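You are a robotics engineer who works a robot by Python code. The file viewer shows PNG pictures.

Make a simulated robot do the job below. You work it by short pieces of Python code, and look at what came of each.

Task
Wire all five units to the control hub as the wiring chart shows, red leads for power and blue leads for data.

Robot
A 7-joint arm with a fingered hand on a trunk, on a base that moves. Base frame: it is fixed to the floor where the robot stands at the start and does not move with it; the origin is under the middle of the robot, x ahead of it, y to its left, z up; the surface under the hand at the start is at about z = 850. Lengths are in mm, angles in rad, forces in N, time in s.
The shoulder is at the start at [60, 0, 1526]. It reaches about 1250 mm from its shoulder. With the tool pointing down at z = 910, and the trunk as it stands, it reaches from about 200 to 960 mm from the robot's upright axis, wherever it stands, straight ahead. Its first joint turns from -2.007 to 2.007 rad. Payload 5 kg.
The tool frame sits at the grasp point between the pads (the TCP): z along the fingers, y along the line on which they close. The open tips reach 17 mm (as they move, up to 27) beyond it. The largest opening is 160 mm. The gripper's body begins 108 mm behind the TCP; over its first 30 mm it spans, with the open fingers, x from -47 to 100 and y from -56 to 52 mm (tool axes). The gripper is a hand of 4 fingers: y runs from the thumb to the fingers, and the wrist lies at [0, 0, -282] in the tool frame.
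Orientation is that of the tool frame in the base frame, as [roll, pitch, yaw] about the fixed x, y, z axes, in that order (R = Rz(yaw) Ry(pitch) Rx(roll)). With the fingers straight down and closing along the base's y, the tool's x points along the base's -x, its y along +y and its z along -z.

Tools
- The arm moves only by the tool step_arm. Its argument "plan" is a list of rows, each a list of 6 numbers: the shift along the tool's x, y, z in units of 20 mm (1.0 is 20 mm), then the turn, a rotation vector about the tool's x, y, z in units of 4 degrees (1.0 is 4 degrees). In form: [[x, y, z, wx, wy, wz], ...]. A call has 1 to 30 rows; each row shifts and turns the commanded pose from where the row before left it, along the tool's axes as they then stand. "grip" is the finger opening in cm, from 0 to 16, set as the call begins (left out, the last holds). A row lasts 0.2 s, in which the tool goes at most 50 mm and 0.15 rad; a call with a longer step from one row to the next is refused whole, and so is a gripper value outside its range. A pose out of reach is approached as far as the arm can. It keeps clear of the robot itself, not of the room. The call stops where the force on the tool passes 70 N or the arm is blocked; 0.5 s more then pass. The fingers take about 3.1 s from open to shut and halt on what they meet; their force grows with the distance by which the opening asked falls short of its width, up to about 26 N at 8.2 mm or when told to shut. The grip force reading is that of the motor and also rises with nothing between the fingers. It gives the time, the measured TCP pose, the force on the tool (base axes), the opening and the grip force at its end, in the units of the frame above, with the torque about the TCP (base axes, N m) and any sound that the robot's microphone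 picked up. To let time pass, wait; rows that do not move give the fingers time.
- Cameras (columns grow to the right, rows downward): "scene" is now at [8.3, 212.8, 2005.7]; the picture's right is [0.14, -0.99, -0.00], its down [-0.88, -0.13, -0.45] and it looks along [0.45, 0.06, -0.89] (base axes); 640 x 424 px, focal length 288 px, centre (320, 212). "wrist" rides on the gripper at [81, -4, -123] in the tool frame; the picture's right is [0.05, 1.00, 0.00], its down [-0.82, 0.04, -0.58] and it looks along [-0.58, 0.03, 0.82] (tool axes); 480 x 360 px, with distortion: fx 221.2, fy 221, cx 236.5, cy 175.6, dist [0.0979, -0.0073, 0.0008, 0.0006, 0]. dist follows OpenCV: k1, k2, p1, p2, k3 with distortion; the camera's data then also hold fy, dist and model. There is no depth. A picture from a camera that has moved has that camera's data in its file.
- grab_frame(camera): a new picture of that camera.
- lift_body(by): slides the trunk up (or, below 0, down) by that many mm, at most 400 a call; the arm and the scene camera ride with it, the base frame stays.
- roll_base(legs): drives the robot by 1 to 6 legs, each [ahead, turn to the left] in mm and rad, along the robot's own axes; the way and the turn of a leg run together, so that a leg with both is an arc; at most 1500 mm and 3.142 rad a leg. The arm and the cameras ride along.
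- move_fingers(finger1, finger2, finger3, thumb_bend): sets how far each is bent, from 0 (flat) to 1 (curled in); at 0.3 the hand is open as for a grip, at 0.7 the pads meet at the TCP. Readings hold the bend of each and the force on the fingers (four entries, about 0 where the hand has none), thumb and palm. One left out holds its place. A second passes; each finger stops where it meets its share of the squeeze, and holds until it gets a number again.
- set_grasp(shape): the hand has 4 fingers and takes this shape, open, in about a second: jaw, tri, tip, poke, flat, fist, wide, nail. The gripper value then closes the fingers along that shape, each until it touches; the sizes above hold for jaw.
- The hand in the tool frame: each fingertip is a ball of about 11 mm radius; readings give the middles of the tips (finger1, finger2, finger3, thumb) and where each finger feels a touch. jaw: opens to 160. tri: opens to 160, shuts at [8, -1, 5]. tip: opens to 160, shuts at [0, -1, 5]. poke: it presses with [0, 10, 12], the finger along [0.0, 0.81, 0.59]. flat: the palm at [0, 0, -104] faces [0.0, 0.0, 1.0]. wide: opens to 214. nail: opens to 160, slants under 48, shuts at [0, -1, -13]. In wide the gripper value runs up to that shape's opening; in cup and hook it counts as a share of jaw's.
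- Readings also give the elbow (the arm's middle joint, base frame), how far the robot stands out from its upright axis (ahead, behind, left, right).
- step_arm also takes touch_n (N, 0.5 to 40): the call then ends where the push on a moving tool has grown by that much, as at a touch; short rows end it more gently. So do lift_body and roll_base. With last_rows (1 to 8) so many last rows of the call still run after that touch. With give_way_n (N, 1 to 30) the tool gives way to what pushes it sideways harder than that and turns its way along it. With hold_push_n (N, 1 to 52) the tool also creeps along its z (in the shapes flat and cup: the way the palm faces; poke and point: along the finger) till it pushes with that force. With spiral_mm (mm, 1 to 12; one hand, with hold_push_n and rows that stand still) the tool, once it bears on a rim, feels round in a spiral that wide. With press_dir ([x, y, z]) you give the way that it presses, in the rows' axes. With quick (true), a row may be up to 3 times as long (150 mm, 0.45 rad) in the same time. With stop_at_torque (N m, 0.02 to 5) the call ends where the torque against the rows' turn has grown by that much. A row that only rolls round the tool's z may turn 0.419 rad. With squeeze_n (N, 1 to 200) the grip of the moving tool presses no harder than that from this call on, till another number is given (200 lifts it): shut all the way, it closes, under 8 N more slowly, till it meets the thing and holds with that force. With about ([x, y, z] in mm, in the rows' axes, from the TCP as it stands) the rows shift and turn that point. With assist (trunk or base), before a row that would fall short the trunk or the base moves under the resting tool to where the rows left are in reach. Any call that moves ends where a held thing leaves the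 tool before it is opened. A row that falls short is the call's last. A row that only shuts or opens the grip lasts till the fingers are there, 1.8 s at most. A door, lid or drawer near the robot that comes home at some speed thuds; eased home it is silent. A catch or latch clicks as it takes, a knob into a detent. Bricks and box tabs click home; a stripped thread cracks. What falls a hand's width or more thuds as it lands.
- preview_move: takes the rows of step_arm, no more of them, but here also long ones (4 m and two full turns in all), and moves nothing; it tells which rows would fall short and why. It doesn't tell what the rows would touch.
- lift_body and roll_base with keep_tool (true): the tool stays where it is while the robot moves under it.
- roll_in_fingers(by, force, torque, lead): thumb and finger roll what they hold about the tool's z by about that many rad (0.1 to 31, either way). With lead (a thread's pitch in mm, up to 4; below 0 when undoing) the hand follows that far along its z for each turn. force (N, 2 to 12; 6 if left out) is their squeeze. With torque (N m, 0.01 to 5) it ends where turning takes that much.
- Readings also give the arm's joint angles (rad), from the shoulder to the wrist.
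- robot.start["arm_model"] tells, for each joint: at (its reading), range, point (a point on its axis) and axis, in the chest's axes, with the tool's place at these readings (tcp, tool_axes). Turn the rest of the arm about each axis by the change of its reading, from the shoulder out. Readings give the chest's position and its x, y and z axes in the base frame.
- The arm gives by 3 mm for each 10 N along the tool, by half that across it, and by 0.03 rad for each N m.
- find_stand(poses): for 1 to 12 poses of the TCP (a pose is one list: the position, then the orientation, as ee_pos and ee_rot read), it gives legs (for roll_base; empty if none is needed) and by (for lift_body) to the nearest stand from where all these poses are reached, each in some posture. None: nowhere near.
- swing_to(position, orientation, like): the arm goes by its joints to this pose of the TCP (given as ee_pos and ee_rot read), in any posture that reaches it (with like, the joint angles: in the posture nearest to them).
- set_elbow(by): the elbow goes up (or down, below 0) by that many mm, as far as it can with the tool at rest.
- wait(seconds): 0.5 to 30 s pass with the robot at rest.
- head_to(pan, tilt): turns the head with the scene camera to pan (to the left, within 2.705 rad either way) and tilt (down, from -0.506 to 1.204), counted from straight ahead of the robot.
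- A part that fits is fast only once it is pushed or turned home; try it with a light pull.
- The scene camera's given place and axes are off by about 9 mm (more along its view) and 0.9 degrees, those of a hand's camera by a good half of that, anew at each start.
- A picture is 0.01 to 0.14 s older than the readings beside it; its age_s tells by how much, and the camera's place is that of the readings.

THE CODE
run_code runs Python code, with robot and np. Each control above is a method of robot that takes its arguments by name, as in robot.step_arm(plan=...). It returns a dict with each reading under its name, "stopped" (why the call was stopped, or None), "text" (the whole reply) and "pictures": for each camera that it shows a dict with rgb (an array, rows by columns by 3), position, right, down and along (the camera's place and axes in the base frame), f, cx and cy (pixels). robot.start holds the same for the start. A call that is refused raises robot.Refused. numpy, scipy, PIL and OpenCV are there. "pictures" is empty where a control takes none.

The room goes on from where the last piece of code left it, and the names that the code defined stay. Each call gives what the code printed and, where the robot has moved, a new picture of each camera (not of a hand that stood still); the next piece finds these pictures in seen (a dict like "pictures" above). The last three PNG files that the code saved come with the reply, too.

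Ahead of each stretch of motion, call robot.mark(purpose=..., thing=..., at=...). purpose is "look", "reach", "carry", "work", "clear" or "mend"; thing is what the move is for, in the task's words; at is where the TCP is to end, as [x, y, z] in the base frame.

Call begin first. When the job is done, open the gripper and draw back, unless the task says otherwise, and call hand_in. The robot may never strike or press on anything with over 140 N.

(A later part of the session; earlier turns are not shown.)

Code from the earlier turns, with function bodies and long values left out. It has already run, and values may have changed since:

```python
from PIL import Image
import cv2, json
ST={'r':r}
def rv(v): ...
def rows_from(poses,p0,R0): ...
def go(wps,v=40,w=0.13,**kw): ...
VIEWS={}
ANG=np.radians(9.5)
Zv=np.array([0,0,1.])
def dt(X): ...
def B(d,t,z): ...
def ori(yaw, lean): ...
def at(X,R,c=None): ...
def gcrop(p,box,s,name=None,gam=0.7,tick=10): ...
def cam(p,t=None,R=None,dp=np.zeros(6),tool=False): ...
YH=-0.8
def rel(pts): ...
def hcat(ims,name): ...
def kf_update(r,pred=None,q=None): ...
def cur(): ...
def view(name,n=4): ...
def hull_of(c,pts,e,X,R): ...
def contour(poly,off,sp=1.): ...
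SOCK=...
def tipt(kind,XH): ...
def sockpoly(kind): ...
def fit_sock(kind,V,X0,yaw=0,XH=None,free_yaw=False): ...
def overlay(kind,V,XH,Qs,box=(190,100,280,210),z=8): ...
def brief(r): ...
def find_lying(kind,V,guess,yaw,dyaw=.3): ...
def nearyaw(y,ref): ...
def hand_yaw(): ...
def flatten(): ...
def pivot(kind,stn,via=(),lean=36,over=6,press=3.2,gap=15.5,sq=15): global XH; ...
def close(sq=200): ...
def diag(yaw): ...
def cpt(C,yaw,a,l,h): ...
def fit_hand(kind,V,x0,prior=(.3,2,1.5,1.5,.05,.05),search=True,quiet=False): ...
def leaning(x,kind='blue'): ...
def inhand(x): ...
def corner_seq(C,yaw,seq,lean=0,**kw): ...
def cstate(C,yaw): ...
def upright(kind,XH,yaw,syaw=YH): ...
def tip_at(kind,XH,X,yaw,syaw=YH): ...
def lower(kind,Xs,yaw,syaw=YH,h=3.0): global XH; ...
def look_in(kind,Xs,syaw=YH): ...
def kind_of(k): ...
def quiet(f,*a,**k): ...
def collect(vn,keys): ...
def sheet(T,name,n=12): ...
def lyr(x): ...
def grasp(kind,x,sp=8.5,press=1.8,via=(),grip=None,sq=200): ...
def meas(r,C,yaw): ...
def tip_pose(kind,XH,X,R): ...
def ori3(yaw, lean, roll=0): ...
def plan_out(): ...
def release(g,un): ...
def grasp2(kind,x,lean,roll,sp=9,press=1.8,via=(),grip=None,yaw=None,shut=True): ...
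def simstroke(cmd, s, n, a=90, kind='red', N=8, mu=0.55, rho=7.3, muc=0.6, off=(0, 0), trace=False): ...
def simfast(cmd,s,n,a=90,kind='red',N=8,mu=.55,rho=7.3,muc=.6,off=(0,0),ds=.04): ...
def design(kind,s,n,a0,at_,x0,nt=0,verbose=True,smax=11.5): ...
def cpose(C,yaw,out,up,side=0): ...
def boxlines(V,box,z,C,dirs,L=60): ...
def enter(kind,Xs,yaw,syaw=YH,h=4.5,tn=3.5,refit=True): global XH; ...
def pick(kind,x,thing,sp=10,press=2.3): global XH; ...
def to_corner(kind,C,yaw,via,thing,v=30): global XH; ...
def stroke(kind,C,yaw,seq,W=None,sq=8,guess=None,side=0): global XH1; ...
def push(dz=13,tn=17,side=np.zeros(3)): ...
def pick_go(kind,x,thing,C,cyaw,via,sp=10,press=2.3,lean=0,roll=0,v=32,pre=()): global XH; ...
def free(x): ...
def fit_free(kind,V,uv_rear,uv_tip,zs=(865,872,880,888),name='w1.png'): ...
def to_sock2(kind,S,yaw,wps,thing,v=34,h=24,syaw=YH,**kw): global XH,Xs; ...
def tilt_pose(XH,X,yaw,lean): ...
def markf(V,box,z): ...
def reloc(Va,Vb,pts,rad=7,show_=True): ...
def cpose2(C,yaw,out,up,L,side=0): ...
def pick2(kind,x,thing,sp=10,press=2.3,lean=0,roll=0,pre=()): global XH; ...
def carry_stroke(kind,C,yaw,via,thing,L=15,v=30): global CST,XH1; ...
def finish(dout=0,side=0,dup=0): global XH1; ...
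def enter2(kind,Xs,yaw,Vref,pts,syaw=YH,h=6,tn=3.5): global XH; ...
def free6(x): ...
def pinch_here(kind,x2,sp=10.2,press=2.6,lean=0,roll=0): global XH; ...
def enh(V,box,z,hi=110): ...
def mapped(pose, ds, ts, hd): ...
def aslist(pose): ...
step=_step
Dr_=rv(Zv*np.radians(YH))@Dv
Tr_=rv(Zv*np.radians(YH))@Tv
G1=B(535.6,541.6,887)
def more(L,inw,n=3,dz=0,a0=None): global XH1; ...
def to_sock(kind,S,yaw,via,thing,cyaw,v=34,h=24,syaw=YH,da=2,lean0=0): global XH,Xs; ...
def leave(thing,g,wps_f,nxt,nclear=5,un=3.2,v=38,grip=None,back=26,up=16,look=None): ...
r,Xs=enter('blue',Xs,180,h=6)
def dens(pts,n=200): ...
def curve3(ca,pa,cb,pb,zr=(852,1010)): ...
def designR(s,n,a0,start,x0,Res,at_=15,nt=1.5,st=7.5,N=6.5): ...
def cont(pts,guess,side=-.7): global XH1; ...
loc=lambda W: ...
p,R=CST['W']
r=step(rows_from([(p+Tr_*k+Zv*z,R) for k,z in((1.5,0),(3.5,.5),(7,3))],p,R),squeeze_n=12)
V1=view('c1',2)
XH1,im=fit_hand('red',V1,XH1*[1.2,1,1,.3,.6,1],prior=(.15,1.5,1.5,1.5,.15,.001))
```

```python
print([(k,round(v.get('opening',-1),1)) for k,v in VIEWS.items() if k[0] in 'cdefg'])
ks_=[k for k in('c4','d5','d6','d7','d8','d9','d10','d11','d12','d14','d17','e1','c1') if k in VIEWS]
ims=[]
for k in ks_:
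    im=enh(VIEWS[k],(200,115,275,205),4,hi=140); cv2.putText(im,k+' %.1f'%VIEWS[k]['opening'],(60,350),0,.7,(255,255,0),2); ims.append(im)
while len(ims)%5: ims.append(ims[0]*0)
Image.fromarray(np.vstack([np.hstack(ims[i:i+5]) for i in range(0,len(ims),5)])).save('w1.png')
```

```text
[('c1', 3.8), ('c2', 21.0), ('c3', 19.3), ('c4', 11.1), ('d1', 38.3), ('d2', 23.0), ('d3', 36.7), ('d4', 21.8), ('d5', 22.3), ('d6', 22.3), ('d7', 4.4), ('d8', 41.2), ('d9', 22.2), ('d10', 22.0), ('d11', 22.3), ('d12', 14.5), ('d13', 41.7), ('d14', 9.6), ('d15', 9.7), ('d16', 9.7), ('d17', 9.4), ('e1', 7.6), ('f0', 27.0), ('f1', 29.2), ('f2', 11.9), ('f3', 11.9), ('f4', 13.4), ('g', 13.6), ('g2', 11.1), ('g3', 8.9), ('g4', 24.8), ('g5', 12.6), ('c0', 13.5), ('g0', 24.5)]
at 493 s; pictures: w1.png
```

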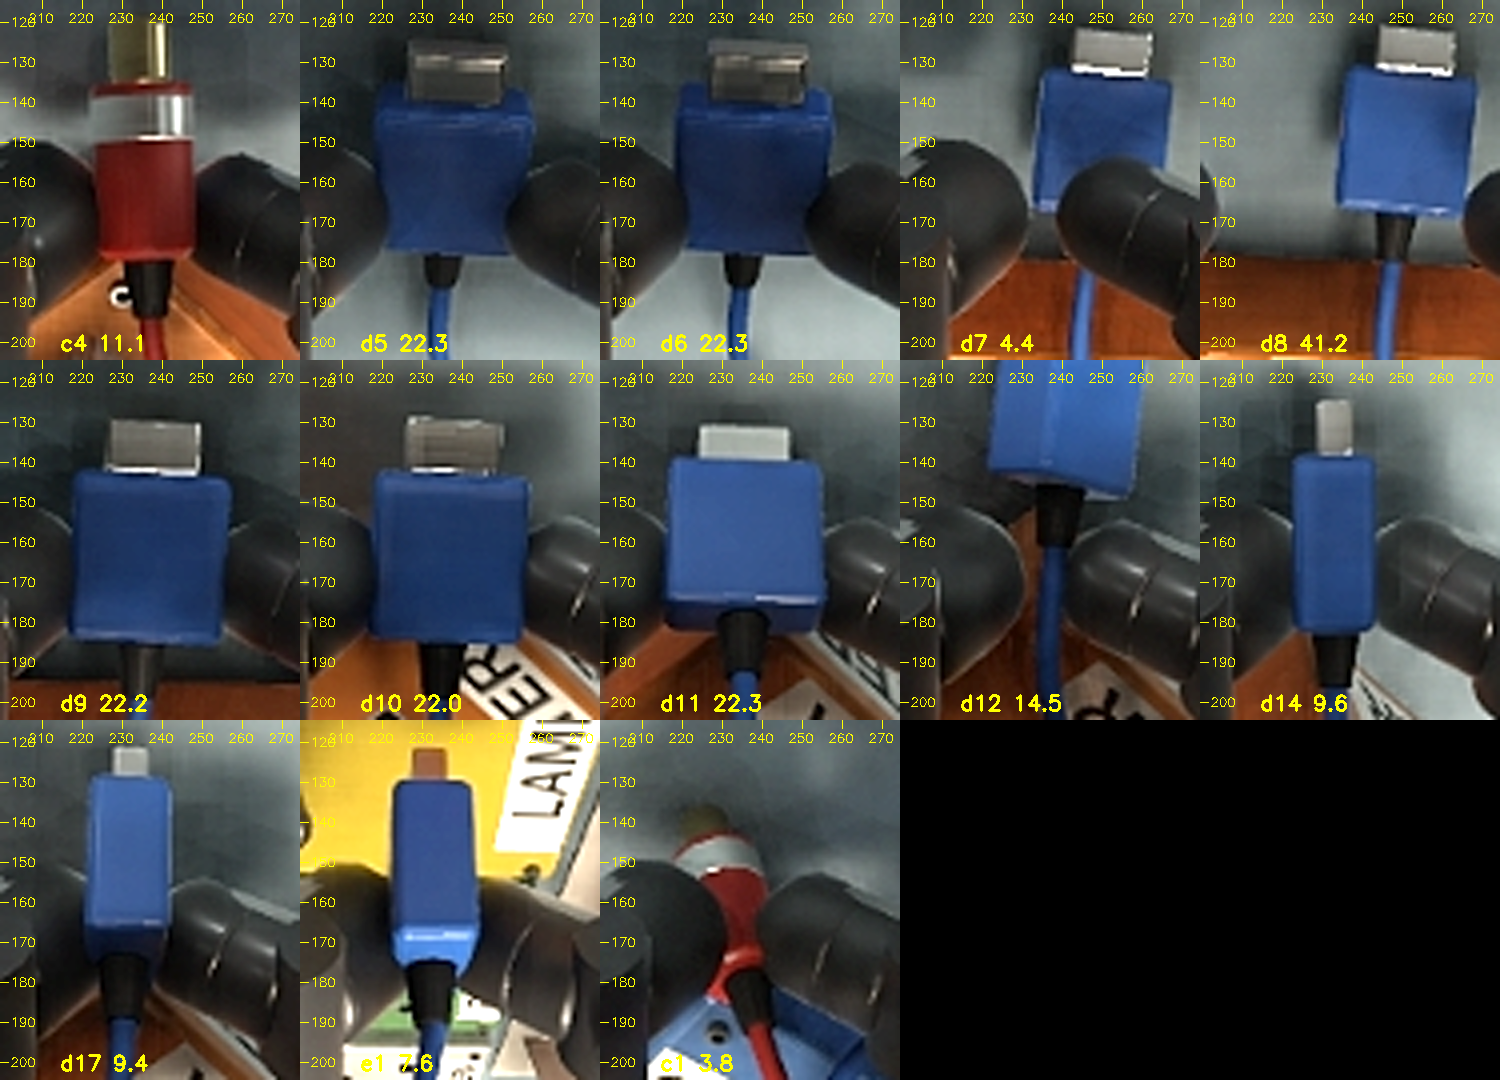

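```python
V1=VIEWS['c1']; Xg=fit_sock('red',V1,SOCK['GP'],YH)[0]; off=SOCK['GP']-Xg; print('hand really off by',dt(off))
p,R=cur(); X,Rp=inhand(XH1); ca_=X+Rp[:,0]*XH1[1]; print('axis point now',loc(p+off+R@ca_))
Rn=ori(-70,12); A0=G1+Dr_*2.5+Tr_*10.2-Zv*2.0-off; o_=diag(-70)
print('tip',loc(A0+off+Rn@(tipt('red',XH1)[0]-ca_)))
w0=at(A0,Rn,ca_); mid=at((A0+p+R@ca_)/2+Tr_*.5,ori(-64,9),ca_)
robot.mark(purpose='work',thing="near plug of the pump's red lead (seat it in the pinch)",at=[float(v) for v in w0[0]-o_*8])
r=step(rows_from([mid,w0]+[(w0[0]-o_*k,Rn) for k in(2.5,5,7.5)],p,R)+[[0]*6],squeeze_n=4); Wc=ST['want']; brief(r); print(r['fingertips'],r['grasp_force'])
V1=view('c2',3); XH1,im=fit_hand('red',V1,XH1-[0,0,3,0,.05,0],prior=(.15,1.5,2.5,1.5,.1,.001))
hcat([im,enh(V1,(195,120,285,215),7,hi=130)],'w1.png')
```

```text
socket [570.9  511.45 887.  ] off map [-0.7   0.15] yaw -0.8 grow -0.32 n 48 score 5.4
hand really off by [ 0.7  -0.15  0.  ]
axis point now [ -0.63   8.67 885.57]
tip [ -6.12  11.04 853.63]
stopped None | time_s 495.0 | force [-2.8, 7.1, -0.8] | opening 2.4 | finger forces [0.0, 6.4, 0.0, 0.1, 5.6, 0.0] | touch [None, [-1.1, 7.8, 6.0], None, [-1.7, -7.9, 7.2]] | 
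[[29.9, 109.3, -2.7], [-0.3, 12.9, 6.4], [-30.2, 108.6, -2.2], [-0.1, -15.3, 4.0]] 4.0
in hand a=18.6 s=5.3 n=2.9 y=0.5 yaw=12.1 roll=-0.0 (sd a 1.1, res 0.09)
at 495 s; pictures: scene, wrist, w1.png
```

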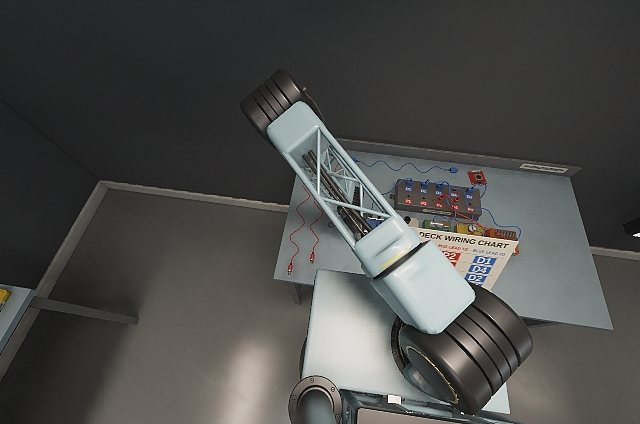

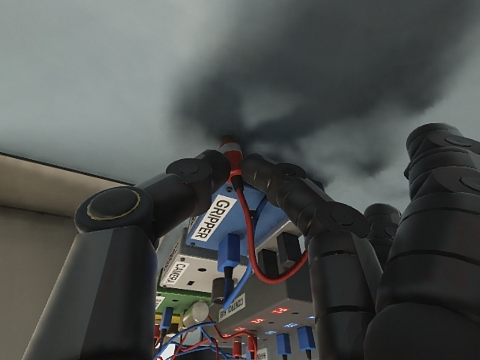

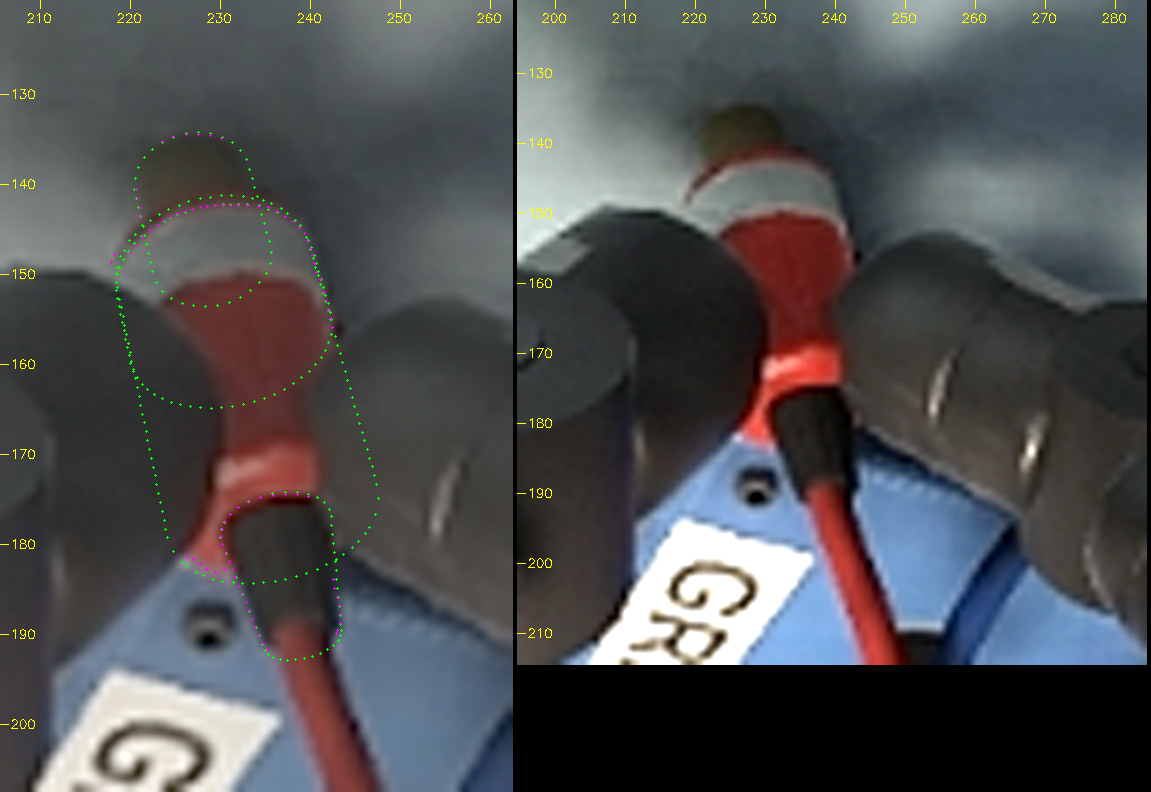

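```python
p,R=Wc
r=step(rows_from([(p+Dr_*a+Zv*b+o_*c_,R) for a,b,c_ in((0,-3,.3),(-.6,-5.6,.6),(-2,-7.8,.8),(-3.6,-9.6,1))],p,R)+[[0]*6]); Wc=ST['want']; brief(r); print(r['fingertips'],r['grasp_force'])
V1=view('c2',3); XH1,im=fit_hand('red',V1,XH1+[0,2.5,-1,0,-.06,0],prior=(.15,2.5,2.5,1.5,.1,.001))
hcat([im,enh(V1,(195,120,285,215),7,hi=130)],'w1.png')
```

```text
stopped None | time_s 496.2 | force [0.3, 4.3, 9.5] | opening 3.0 | finger forces [0.1, 8.1, 0.0, 0.1, 8.4, 0.1] | touch [None, [-0.9, 9.1, 7.1], None, [-2.7, -7.0, 5.7]] | 
[[30.3, 106.1, -1.3], [0.2, 14.2, 8.0], [-30.0, 105.7, -1.7], [0.2, -13.4, 4.2]] 4.0
in hand a=20.4 s=9.5 n=4.7 y=2.1 yaw=12.2 roll=-0.0 (sd a 1.2, res 0.11)
at 496 s; pictures: scene, wrist, w1.png
```

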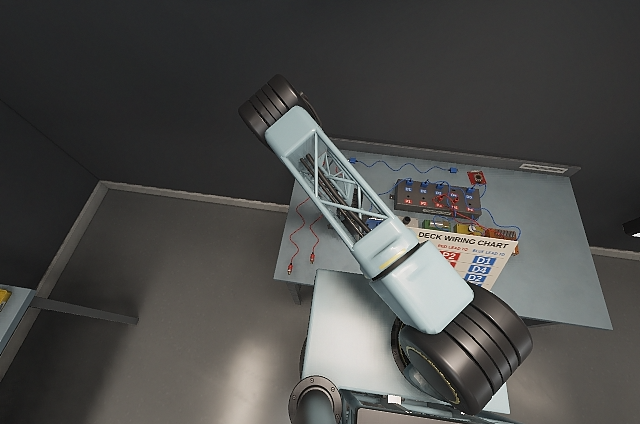

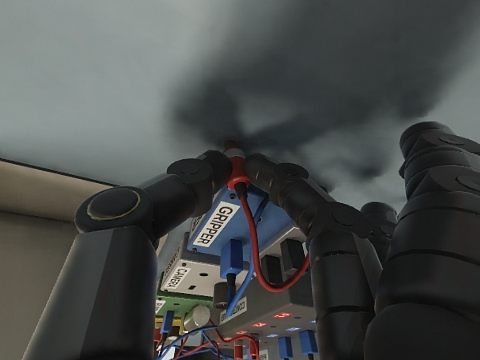

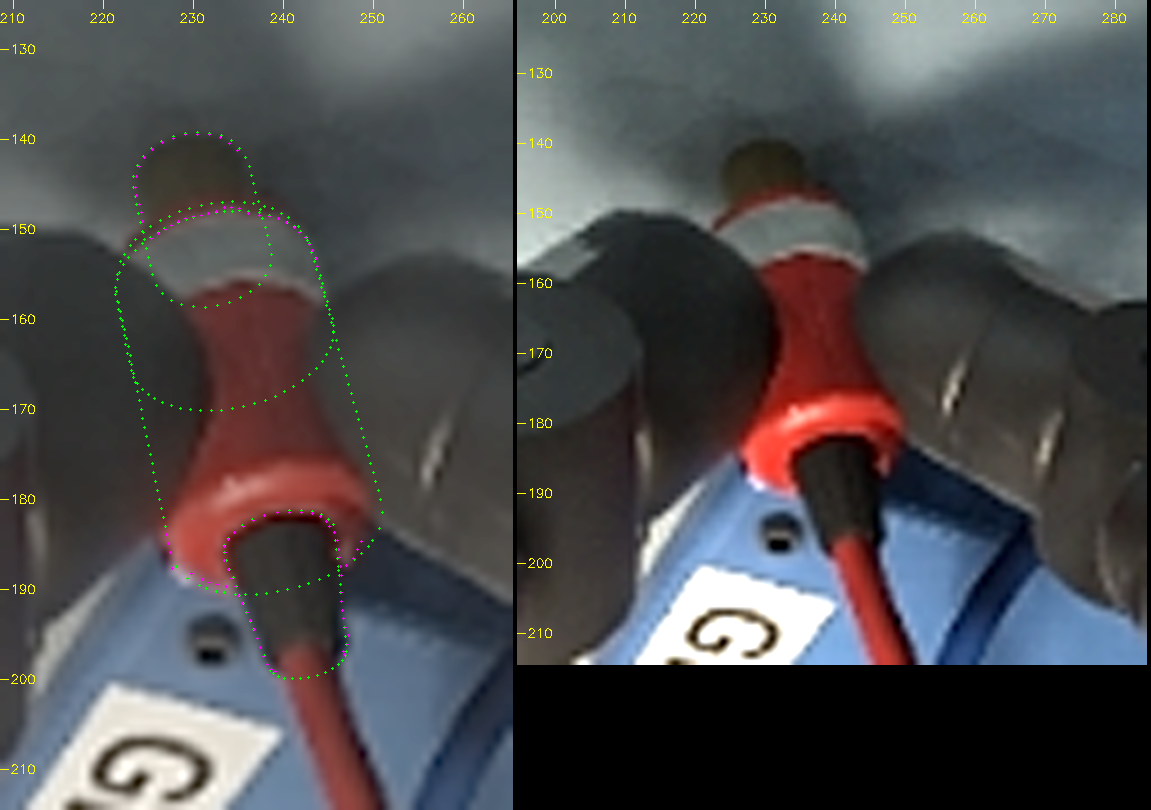

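```python
p,R=Wc
r=step(rows_from([(p+Dr_*a+Zv*b-o_*c_,R) for a,b,c_ in((-.5,2.2,.6),(-1,3.2,1.6),(-1.3,3.4,2.6))],p,R)+[[0]*6]*2,squeeze_n=2); Wc=ST['want']; brief(r); print(r['fingertips'],r['grasp_force'])
V1=view('c2',3); XH1,im=fit_hand('red',V1,XH1+[0,0,-2,0,-.03,0],prior=(.15,2.5,2.5,1.5,.1,.001))
hcat([im,enh(V1,(195,120,285,215),7,hi=130)],'w1.png')
```

```text
stopped None | time_s 497.8 | force [-1.5, 6.8, 3.0] | mean force [-1.27, 7.25, 3.1] | opening 2.5 | finger forces [0.0, 6.6, 0.1, 0.0, 4.8, 0.0] | touch [None, [-0.6, 10.7, 7.1], None, [-1.9, -6.0, 7.7]] | 
[[29.5, 114.6, -5.9], [0.2, 15.6, 7.6], [-29.7, 114.6, -7.4], [0.2, -13.4, 4.2]] 1.5
in hand a=19.6 s=8.8 n=4.2 y=2.4 yaw=11.7 roll=-0.0 (sd a 1.3, res 0.11)
at 498 s; pictures: scene, wrist, w1.png
```

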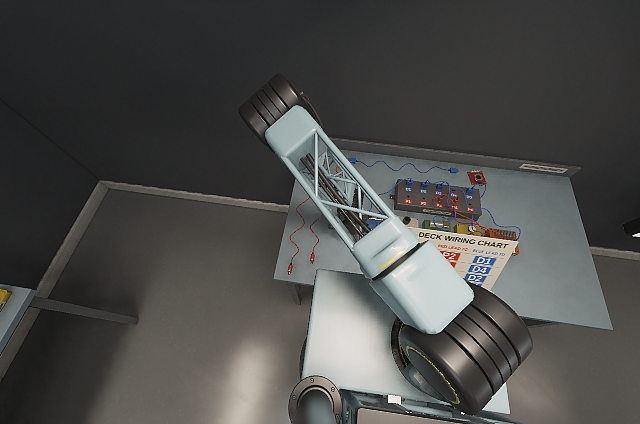

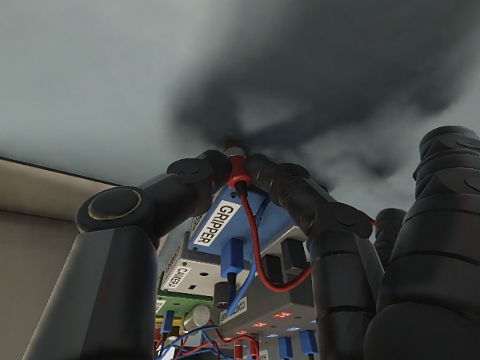

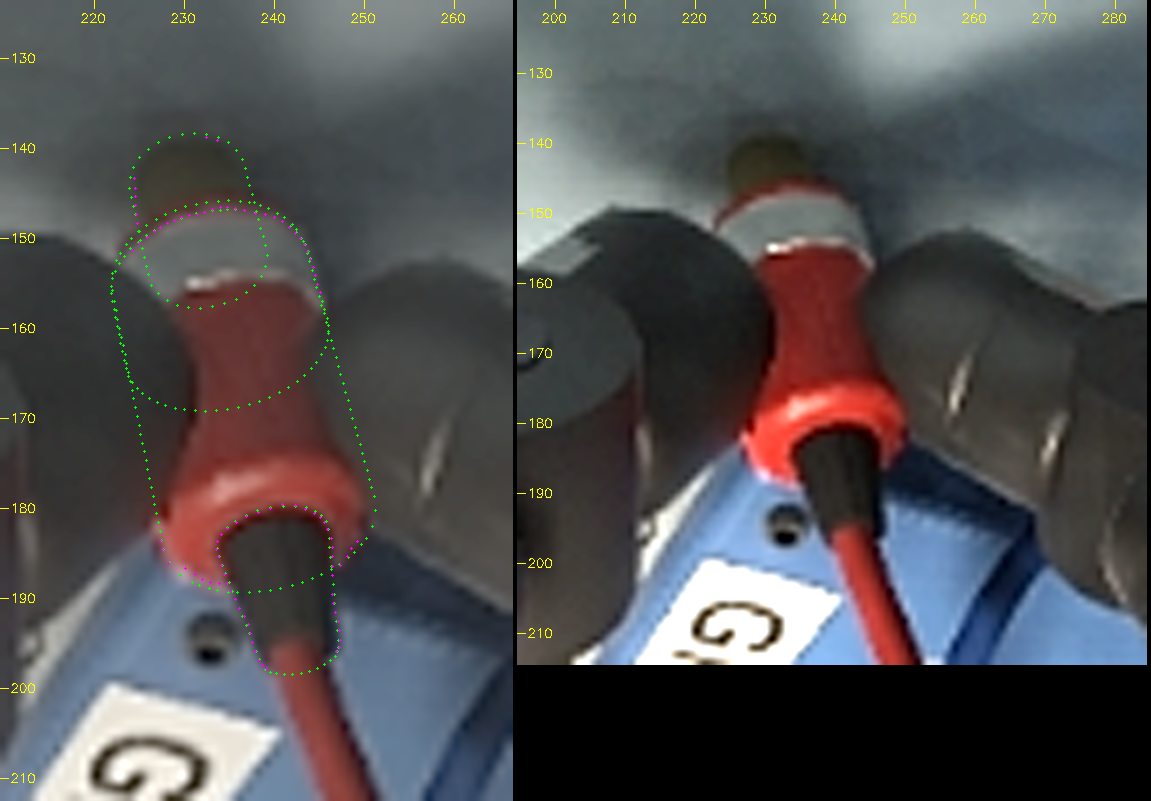

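```python
p,R=Wc; robot.mark(purpose='carry',thing="red plug, to the pump's power socket",at=[float(v) for v in SOCK['PuP']+Zv*55])
r=step(rows_from([(p+o_*1.5+Zv*.5,R),(p+o_*4+Zv*2,R),(p+o_*8+Zv*7,R)],p,R),squeeze_n=200); kf_update(r); brief(r); print(r['fingertips'],r['grasp_force'])
V1=view('c2',2); XH1,im=fit_hand('red',V1,XH1+[0,0,0,-1.5,-.02,0],prior=(.15,2.,2.,1.5,.1,.001))
hcat([im,enh(V1,(195,120,285,215),7,hi=130)],'w1.png')
```

```text
stopped None | time_s 498.9 | force [-0.1, 0.7, -0.1] | opening 2.2 | finger forces [0.1, 14.6, 0.0, 0.1, 14.2, 0.0] | touch [None, [-1.7, 9.2, 7.2], None, [-1.8, -5.1, 5.4]] | 
[[29.2, 96.9, 4.1], [0.2, 14.2, 7.8], [-30.1, 100.3, 3.4], [0.2, -13.4, 4.2]] 11.1
in hand a=19.4 s=8.8 n=4.9 y=1.9 yaw=10.9 roll=-0.0 (sd a 1.2, res 0.13)
at 499 s; pictures: scene, wrist, w1.png
```

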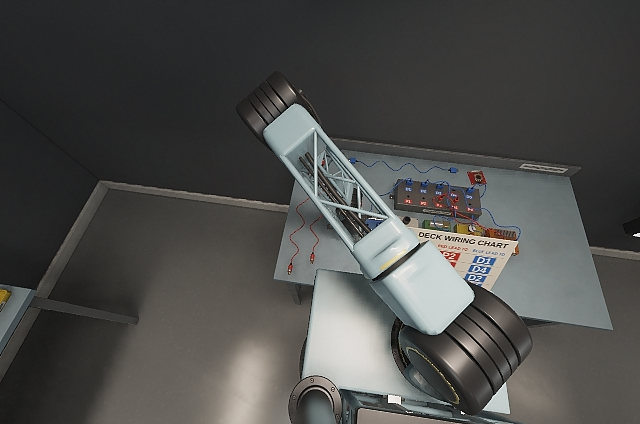

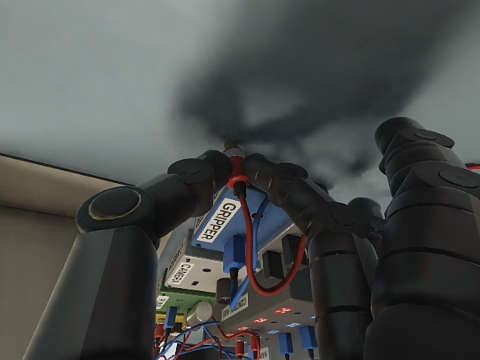

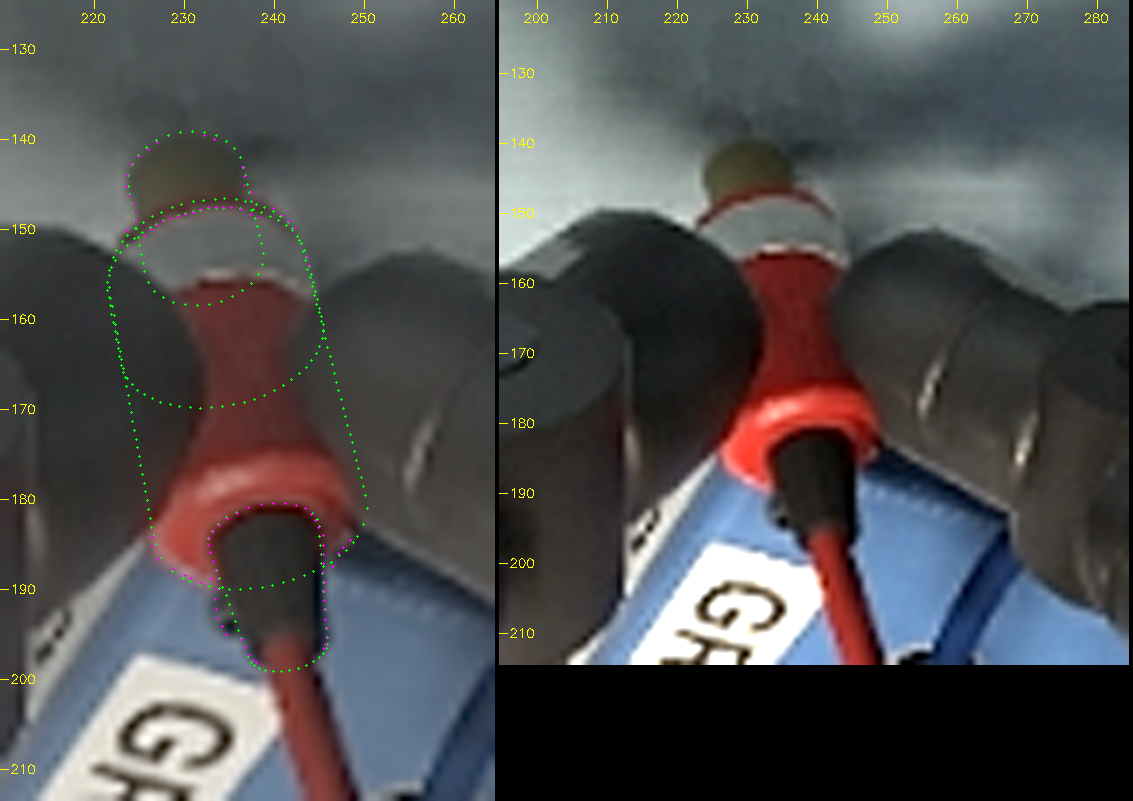

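```python
XH=XH1.copy(); SOCK['PuP']=B(567.6,241.3,887)
Rf=tip_at('red',XH,SOCK['PuP'],135)[1]; print('final tool axes (bench)',dt(Rf.T).round(2))
wps=[at(B(538,572,945),ori(-60,8)),at(B(600,565,1025),ori(-5,0)),at(B(655,455,1065),ori(72,0)),at(B(635,325,1058),ori(122,8)),at(B(584,256,1000),Rf)]
r=to_sock2('red',SOCK['PuP'],135,wps,"red plug, to the pump's power socket",v=36,squeeze_n=16)
```

```text
final tool axes (bench) [[ 0.62 -0.71 -0.33]
 [-0.69 -0.69  0.19]
 [-0.36  0.11 -0.93]]
stopped None | time_s 506.9 | force [-0.4, 0.5, -1.0] | opening 2.2 | finger forces [0.1, 8.7, 0.1, 0.1, 8.5, 0.0] | touch [None, [-1.1, 8.3, 7.3], None, [-1.5, -8.6, 5.8]] | 
[[29.7, 94.1, 4.4], [0.1, 13.0, 7.3], [-30.0, 94.0, 5.0], [-0.3, -14.7, 4.6]] [0.058, 1.309, -0.412, 1.682, -2.48, -0.712, -1.616] [509.4, 486.0, 1617.5]
in hand a=20.2 s=8.4 n=5.6 y=0.8 yaw=7.3 roll=-0.0 (sd a 1.1, res 0.23)
socket [567.97 240.25 887.  ] off map [ 0.37 -1.05] yaw -0.8 grow -0.51 n 56 score 4.0
at 507 s; pictures: scene, wrist, w1.png
```

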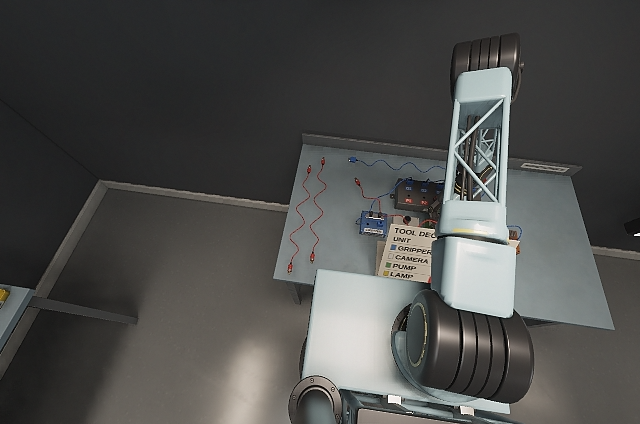

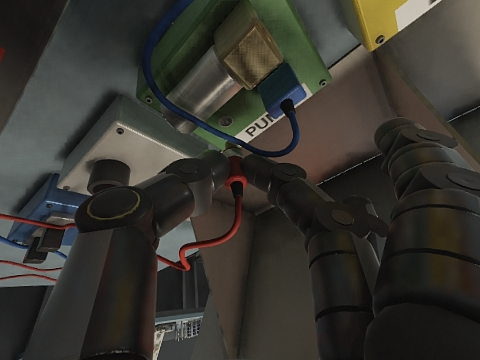

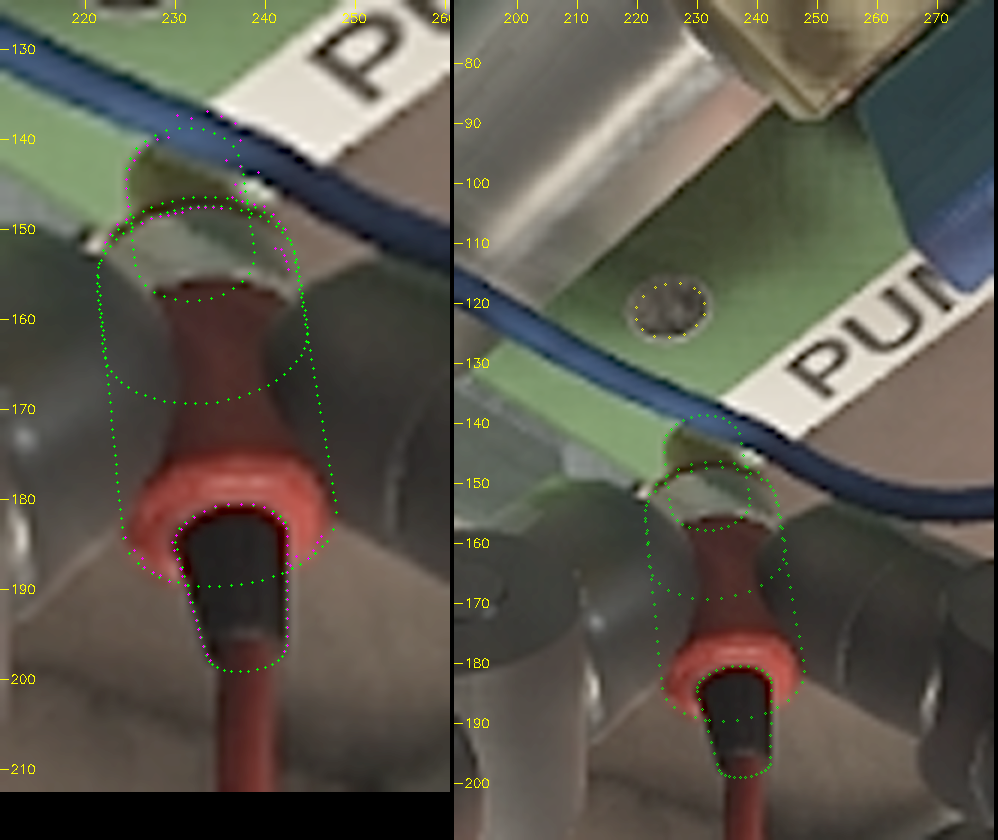

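```python
Vh=VIEWS['h']; VIEWS['PuPh']=Vh; ch=cam(Vh); gcrop(Vh,(135,20,315,200),6,'w1.png',gam=.55)
gcrop(VIEWS['now'],(225,195,305,275),10,'w0.png',gam=.55)
pn=[(279,240),(279,250),(276,258),(268,261),(258,258),(251,249),(249,238),(251,225),(257,218),(268,214),(290,213)]
curve3(ch,[(293,115),(297,135),(290,150),(272,154),(255,149),(235,140),(215,131),(195,120),(172,106),(152,85),(147,60)],cam(VIEWS['now']),pn,zr=(880,975))
p,R=cur(); print('tip',dt(p+R@tipt('red',XH)[0]),'cam',dt(ch['position']))
```

```text
(293, 115) [([564.0, 190.0, 923.0], np.float64(0.2))]
(297, 135) [([561.0, 194.0, 937.0], np.float64(0.0))]
(290, 150) [([485.0, 224.0, 885.0], np.float64(0.1)), ([561.0, 201.0, 944.0], np.float64(0.3))]
(272, 154) [([521.0, 230.0, 906.0], np.float64(0.1)), ([571.0, 209.0, 947.0], np.float64(0.3))]
(255, 149) [([544.0, 233.0, 910.0], np.float64(0.3)), ([587.0, 212.0, 950.0], np.float64(0.3))]
(235, 140) [([566.0, 237.0, 910.0], np.float64(0.3)), ([603.0, 213.0, 952.0], np.float64(0.4))]
(215, 131) [([586.0, 239.0, 912.0], np.float64(0.2)), ([617.0, 214.0, 954.0], np.float64(0.3))]
(195, 120) [([603.0, 240.0, 912.0], np.float64(0.3)), ([629.0, 214.0, 955.0], np.float64(0.4))]
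(172, 106) [([620.0, 241.0, 911.0], np.float64(0.3)), ([639.0, 215.0, 954.0], np.float64(0.3))]
(152, 85) [([635.0, 238.0, 910.0], np.float64(0.4)), ([647.0, 215.0, 949.0], np.float64(0.2))]
(147, 60) [([643.0, 229.0, 907.0], np.float64(0.2)), ([651.0, 213.0, 939.0], np.float64(1.9))]
tip [567.16 240.24 911.1 ] cam [ 673.32  167.79 1030.54]
at 507 s; pictures: w1.png, w0.png
```

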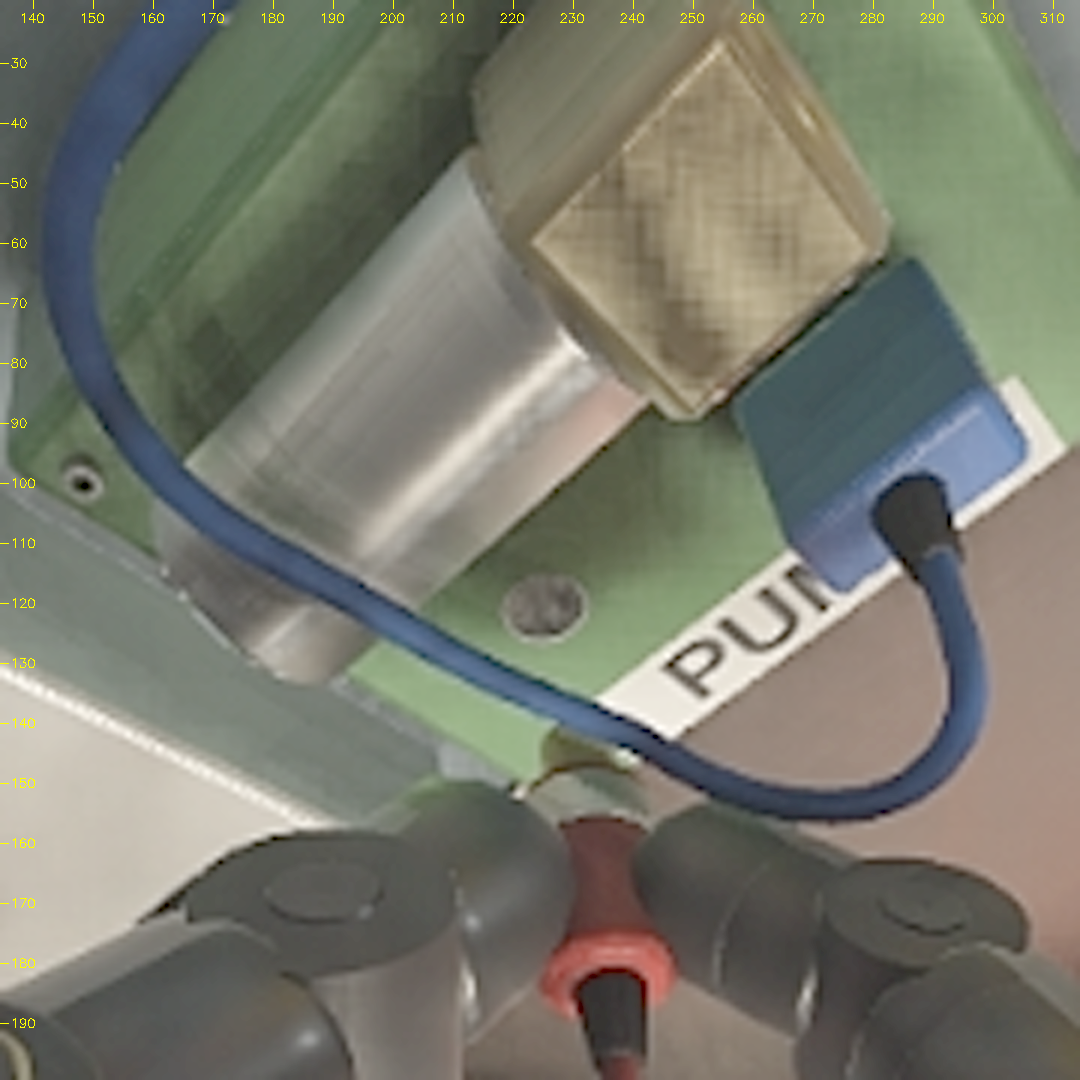

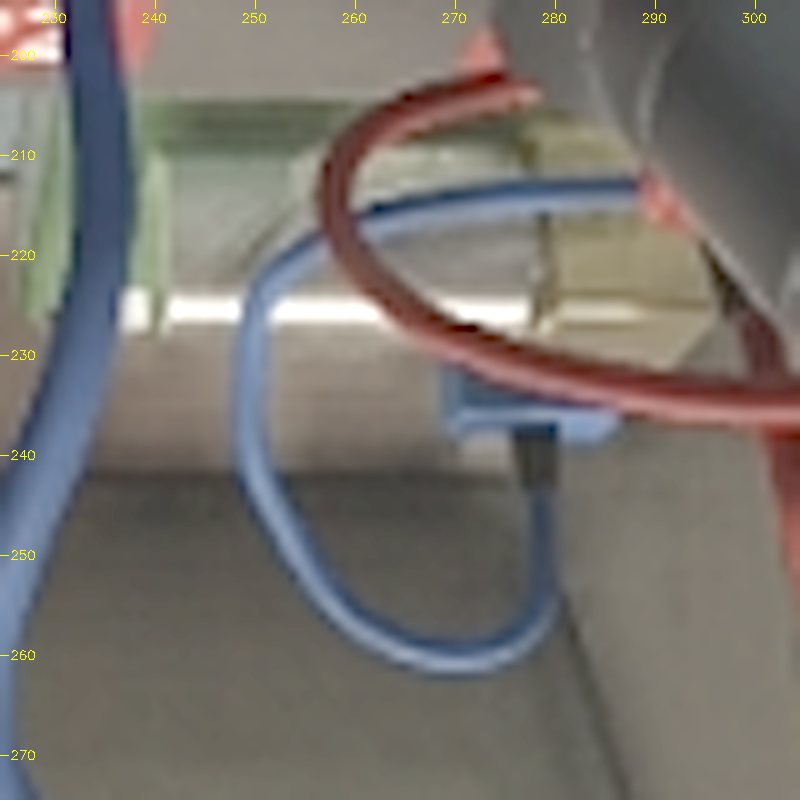

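```python
robot.mark(purpose='work',thing="red plug into the pump's power socket",at=[float(v) for v in tip_at('red',XH,Xs-Zv*10.8,135)[0]])
r,Xs=enter('red',Xs,135,h=6)
```

```text
in hand a=19.5 s=8.3 n=5.7 y=0.8 yaw=7.2 roll=-0.0 (sd a 0.8, res 0.23)
socket [574.82 236.49 887.  ] off map [ 6.85 -3.76] yaw -0.8 grow 0.27 n 56 score 2.7
correction [ 0.39 -0.56 -3.7 ]
stopped stopped in row 4: the force on the tool changed by as much as was asked; the commanded pose now lies on the row's line, as far along as the tool got | time_s 509.6 | force [-1.2, 0.4, 3.2] | opening 2.5 | finger forces [0.1, 15.6, 0.0, 0.1, 15.7, 0.0] | touch [None, [-0.6, 7.7, 8.2], None, [-1.5, -8.0, 5.6]] | 
in hand a=20.0 s=8.5 n=6.1 y=1.0 yaw=7.4 roll=-0.0 (sd a 1.1, res 0.19)
tip-socket [-1.66  0.25 -3.72]
at 510 s; pictures: scene, wrist, w1.png
```

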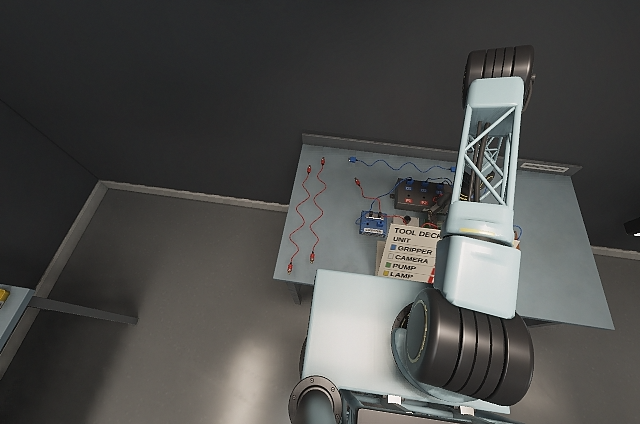

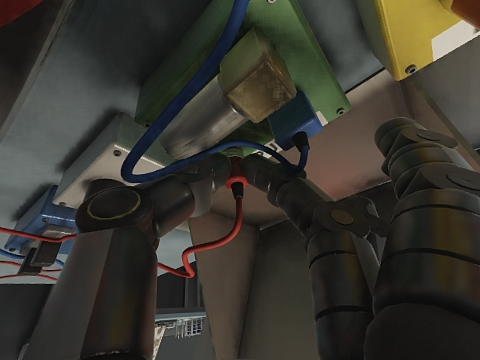

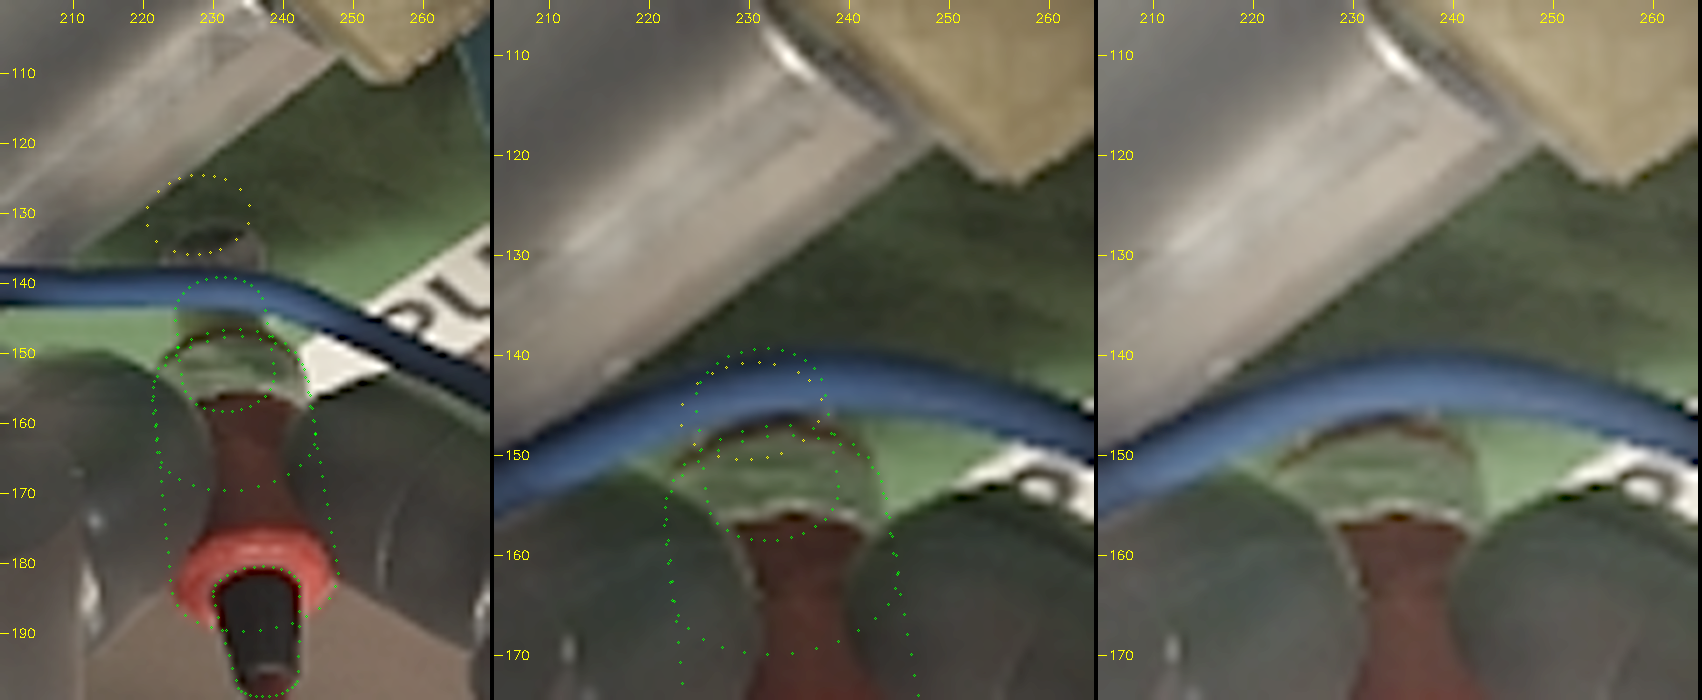

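```python
robot.mark(purpose='mend',thing="free the pump's blue lead from under the red plug",at=[float(v) for v in cur()[0]+B(-3,10,6.5)])
r=step(rel([B(0,0,3.5),B(0,.5,6.5),B(-1.5,5.5,6.8),B(-3.2,10.5,6.8)])); brief(r)
V=view('in'); XH2,im=fit_hand('red',V,XH,prior=(.06,.7,.7,1.,.05,.001),search=False); p,R=cur(); print('tip-socket',dt(p+R@tipt('red',XH2)[0]-Xs))
hcat([im,enh(V,(170,100,310,200),7,hi=150)],'w1.png')
```

```text
stopped None | time_s 510.8 | force [0.2, 1.4, 0.0] | opening 2.7 | finger forces [0.0, 8.3, 0.0, 0.0, 8.4, 0.0] | touch [None, [-1.2, 8.2, 6.5], None, [-1.6, -7.4, 6.0]] | 
in hand a=21.7 s=8.4 n=5.9 y=0.5 yaw=6.8 roll=-0.0 (sd a 1.0, res 0.18)
tip-socket [-3.29 10.11  3.22]
at 511 s; pictures: scene, wrist, w1.png
```

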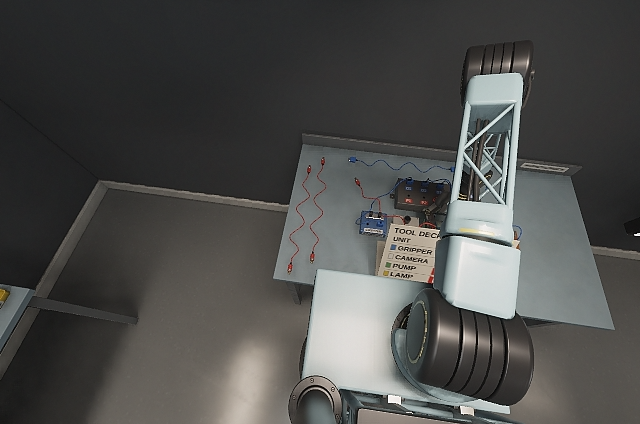

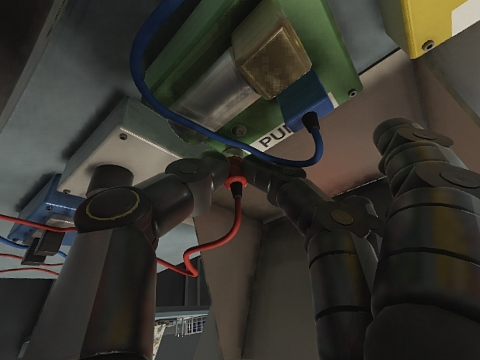

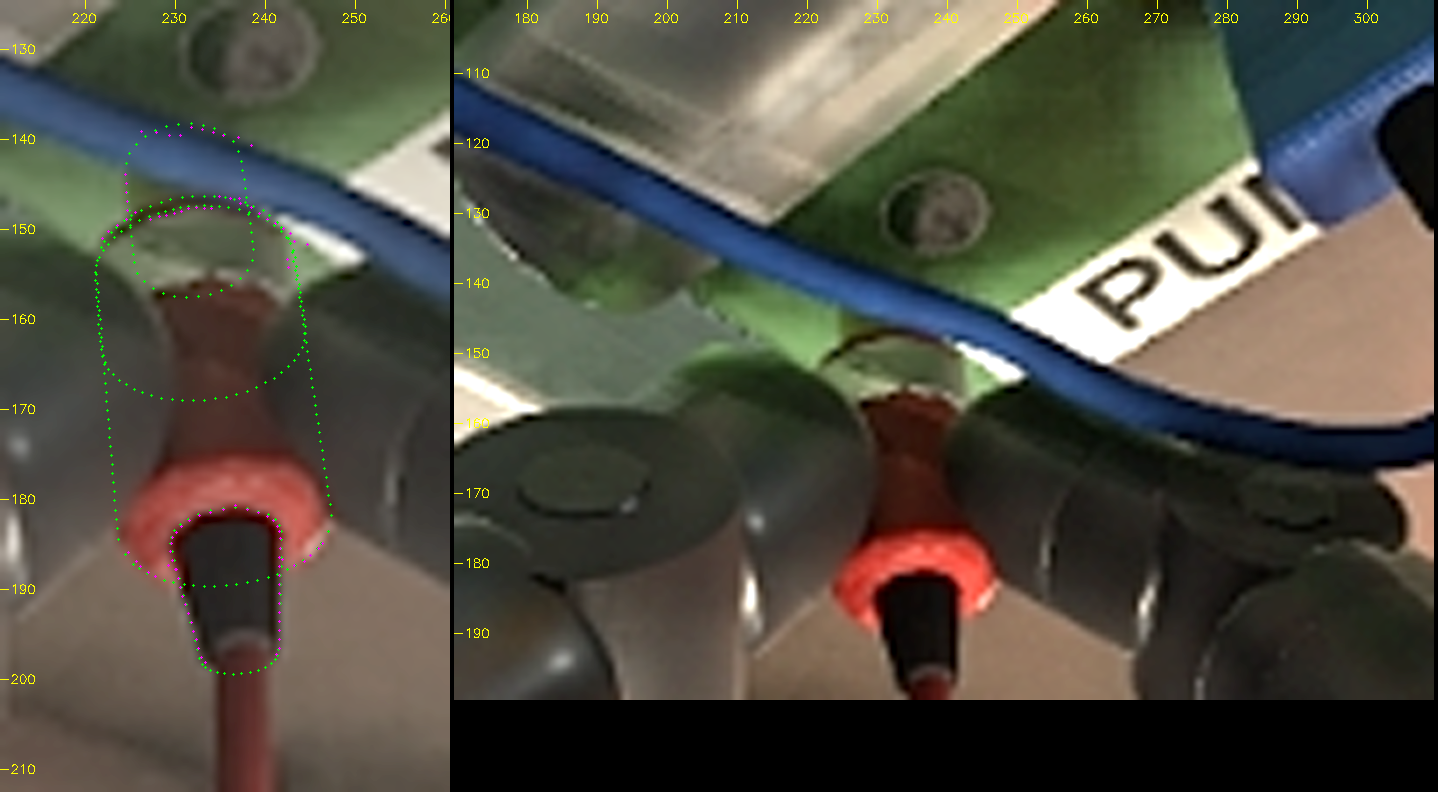

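```python
XH=XH2; X2,_,Q=fit_sock('red',V,Xs,YH,XH); print(dt(Xs))
if np.linalg.norm(X2-Xs)<2.5: Xs=Xs+.75*(X2-Xs)
robot.mark(purpose='work',thing="red plug into the pump's power socket",at=[float(v) for v in tip_at('red',XH,Xs-Zv*10.8,135)[0]])
r=go([tip_at('red',XH,Xs+Zv*3.5,135)],v=6); brief(r)
V=view('in0'); XH,im=fit_hand('red',V,XH,prior=(.05,.7,.7,1.,.05,.001),search=False); p,R=cur(); print('tip-socket',dt(p+R@tipt('red',XH)[0]-Xs))
Q=contour(*hull_of(cam(V),sockpoly('red'),0,Xs,rv(Zv*ANG)),1.)[0]
hcat([overlay('red',V,XH,Q,(205,110,265,200),8),enh(V,(170,100,310,200),7,hi=150)],'w1.png')
```

```text
socket [567.46 239.98 887.  ] off map [-0.52 -0.27] yaw -0.8 grow -0.40 n 56 score 2.0
[567.97 240.25 887.  ]
stopped None | time_s 511.7 | force [-1.7, 1.0, 0.1] | opening 2.8 | finger forces [0.0, 8.4, 0.1, 0.0, 8.3, 0.0] | touch [None, [-0.9, 7.9, 7.2], None, [-1.8, -7.7, 5.7]] | 
in hand a=20.9 s=8.3 n=6.3 y=0.4 yaw=7.3 roll=-0.0 (sd a 1.0, res 0.13)
tip-socket [0.16 1.07 3.53]
at 512 s; pictures: scene, wrist, w1.png
```

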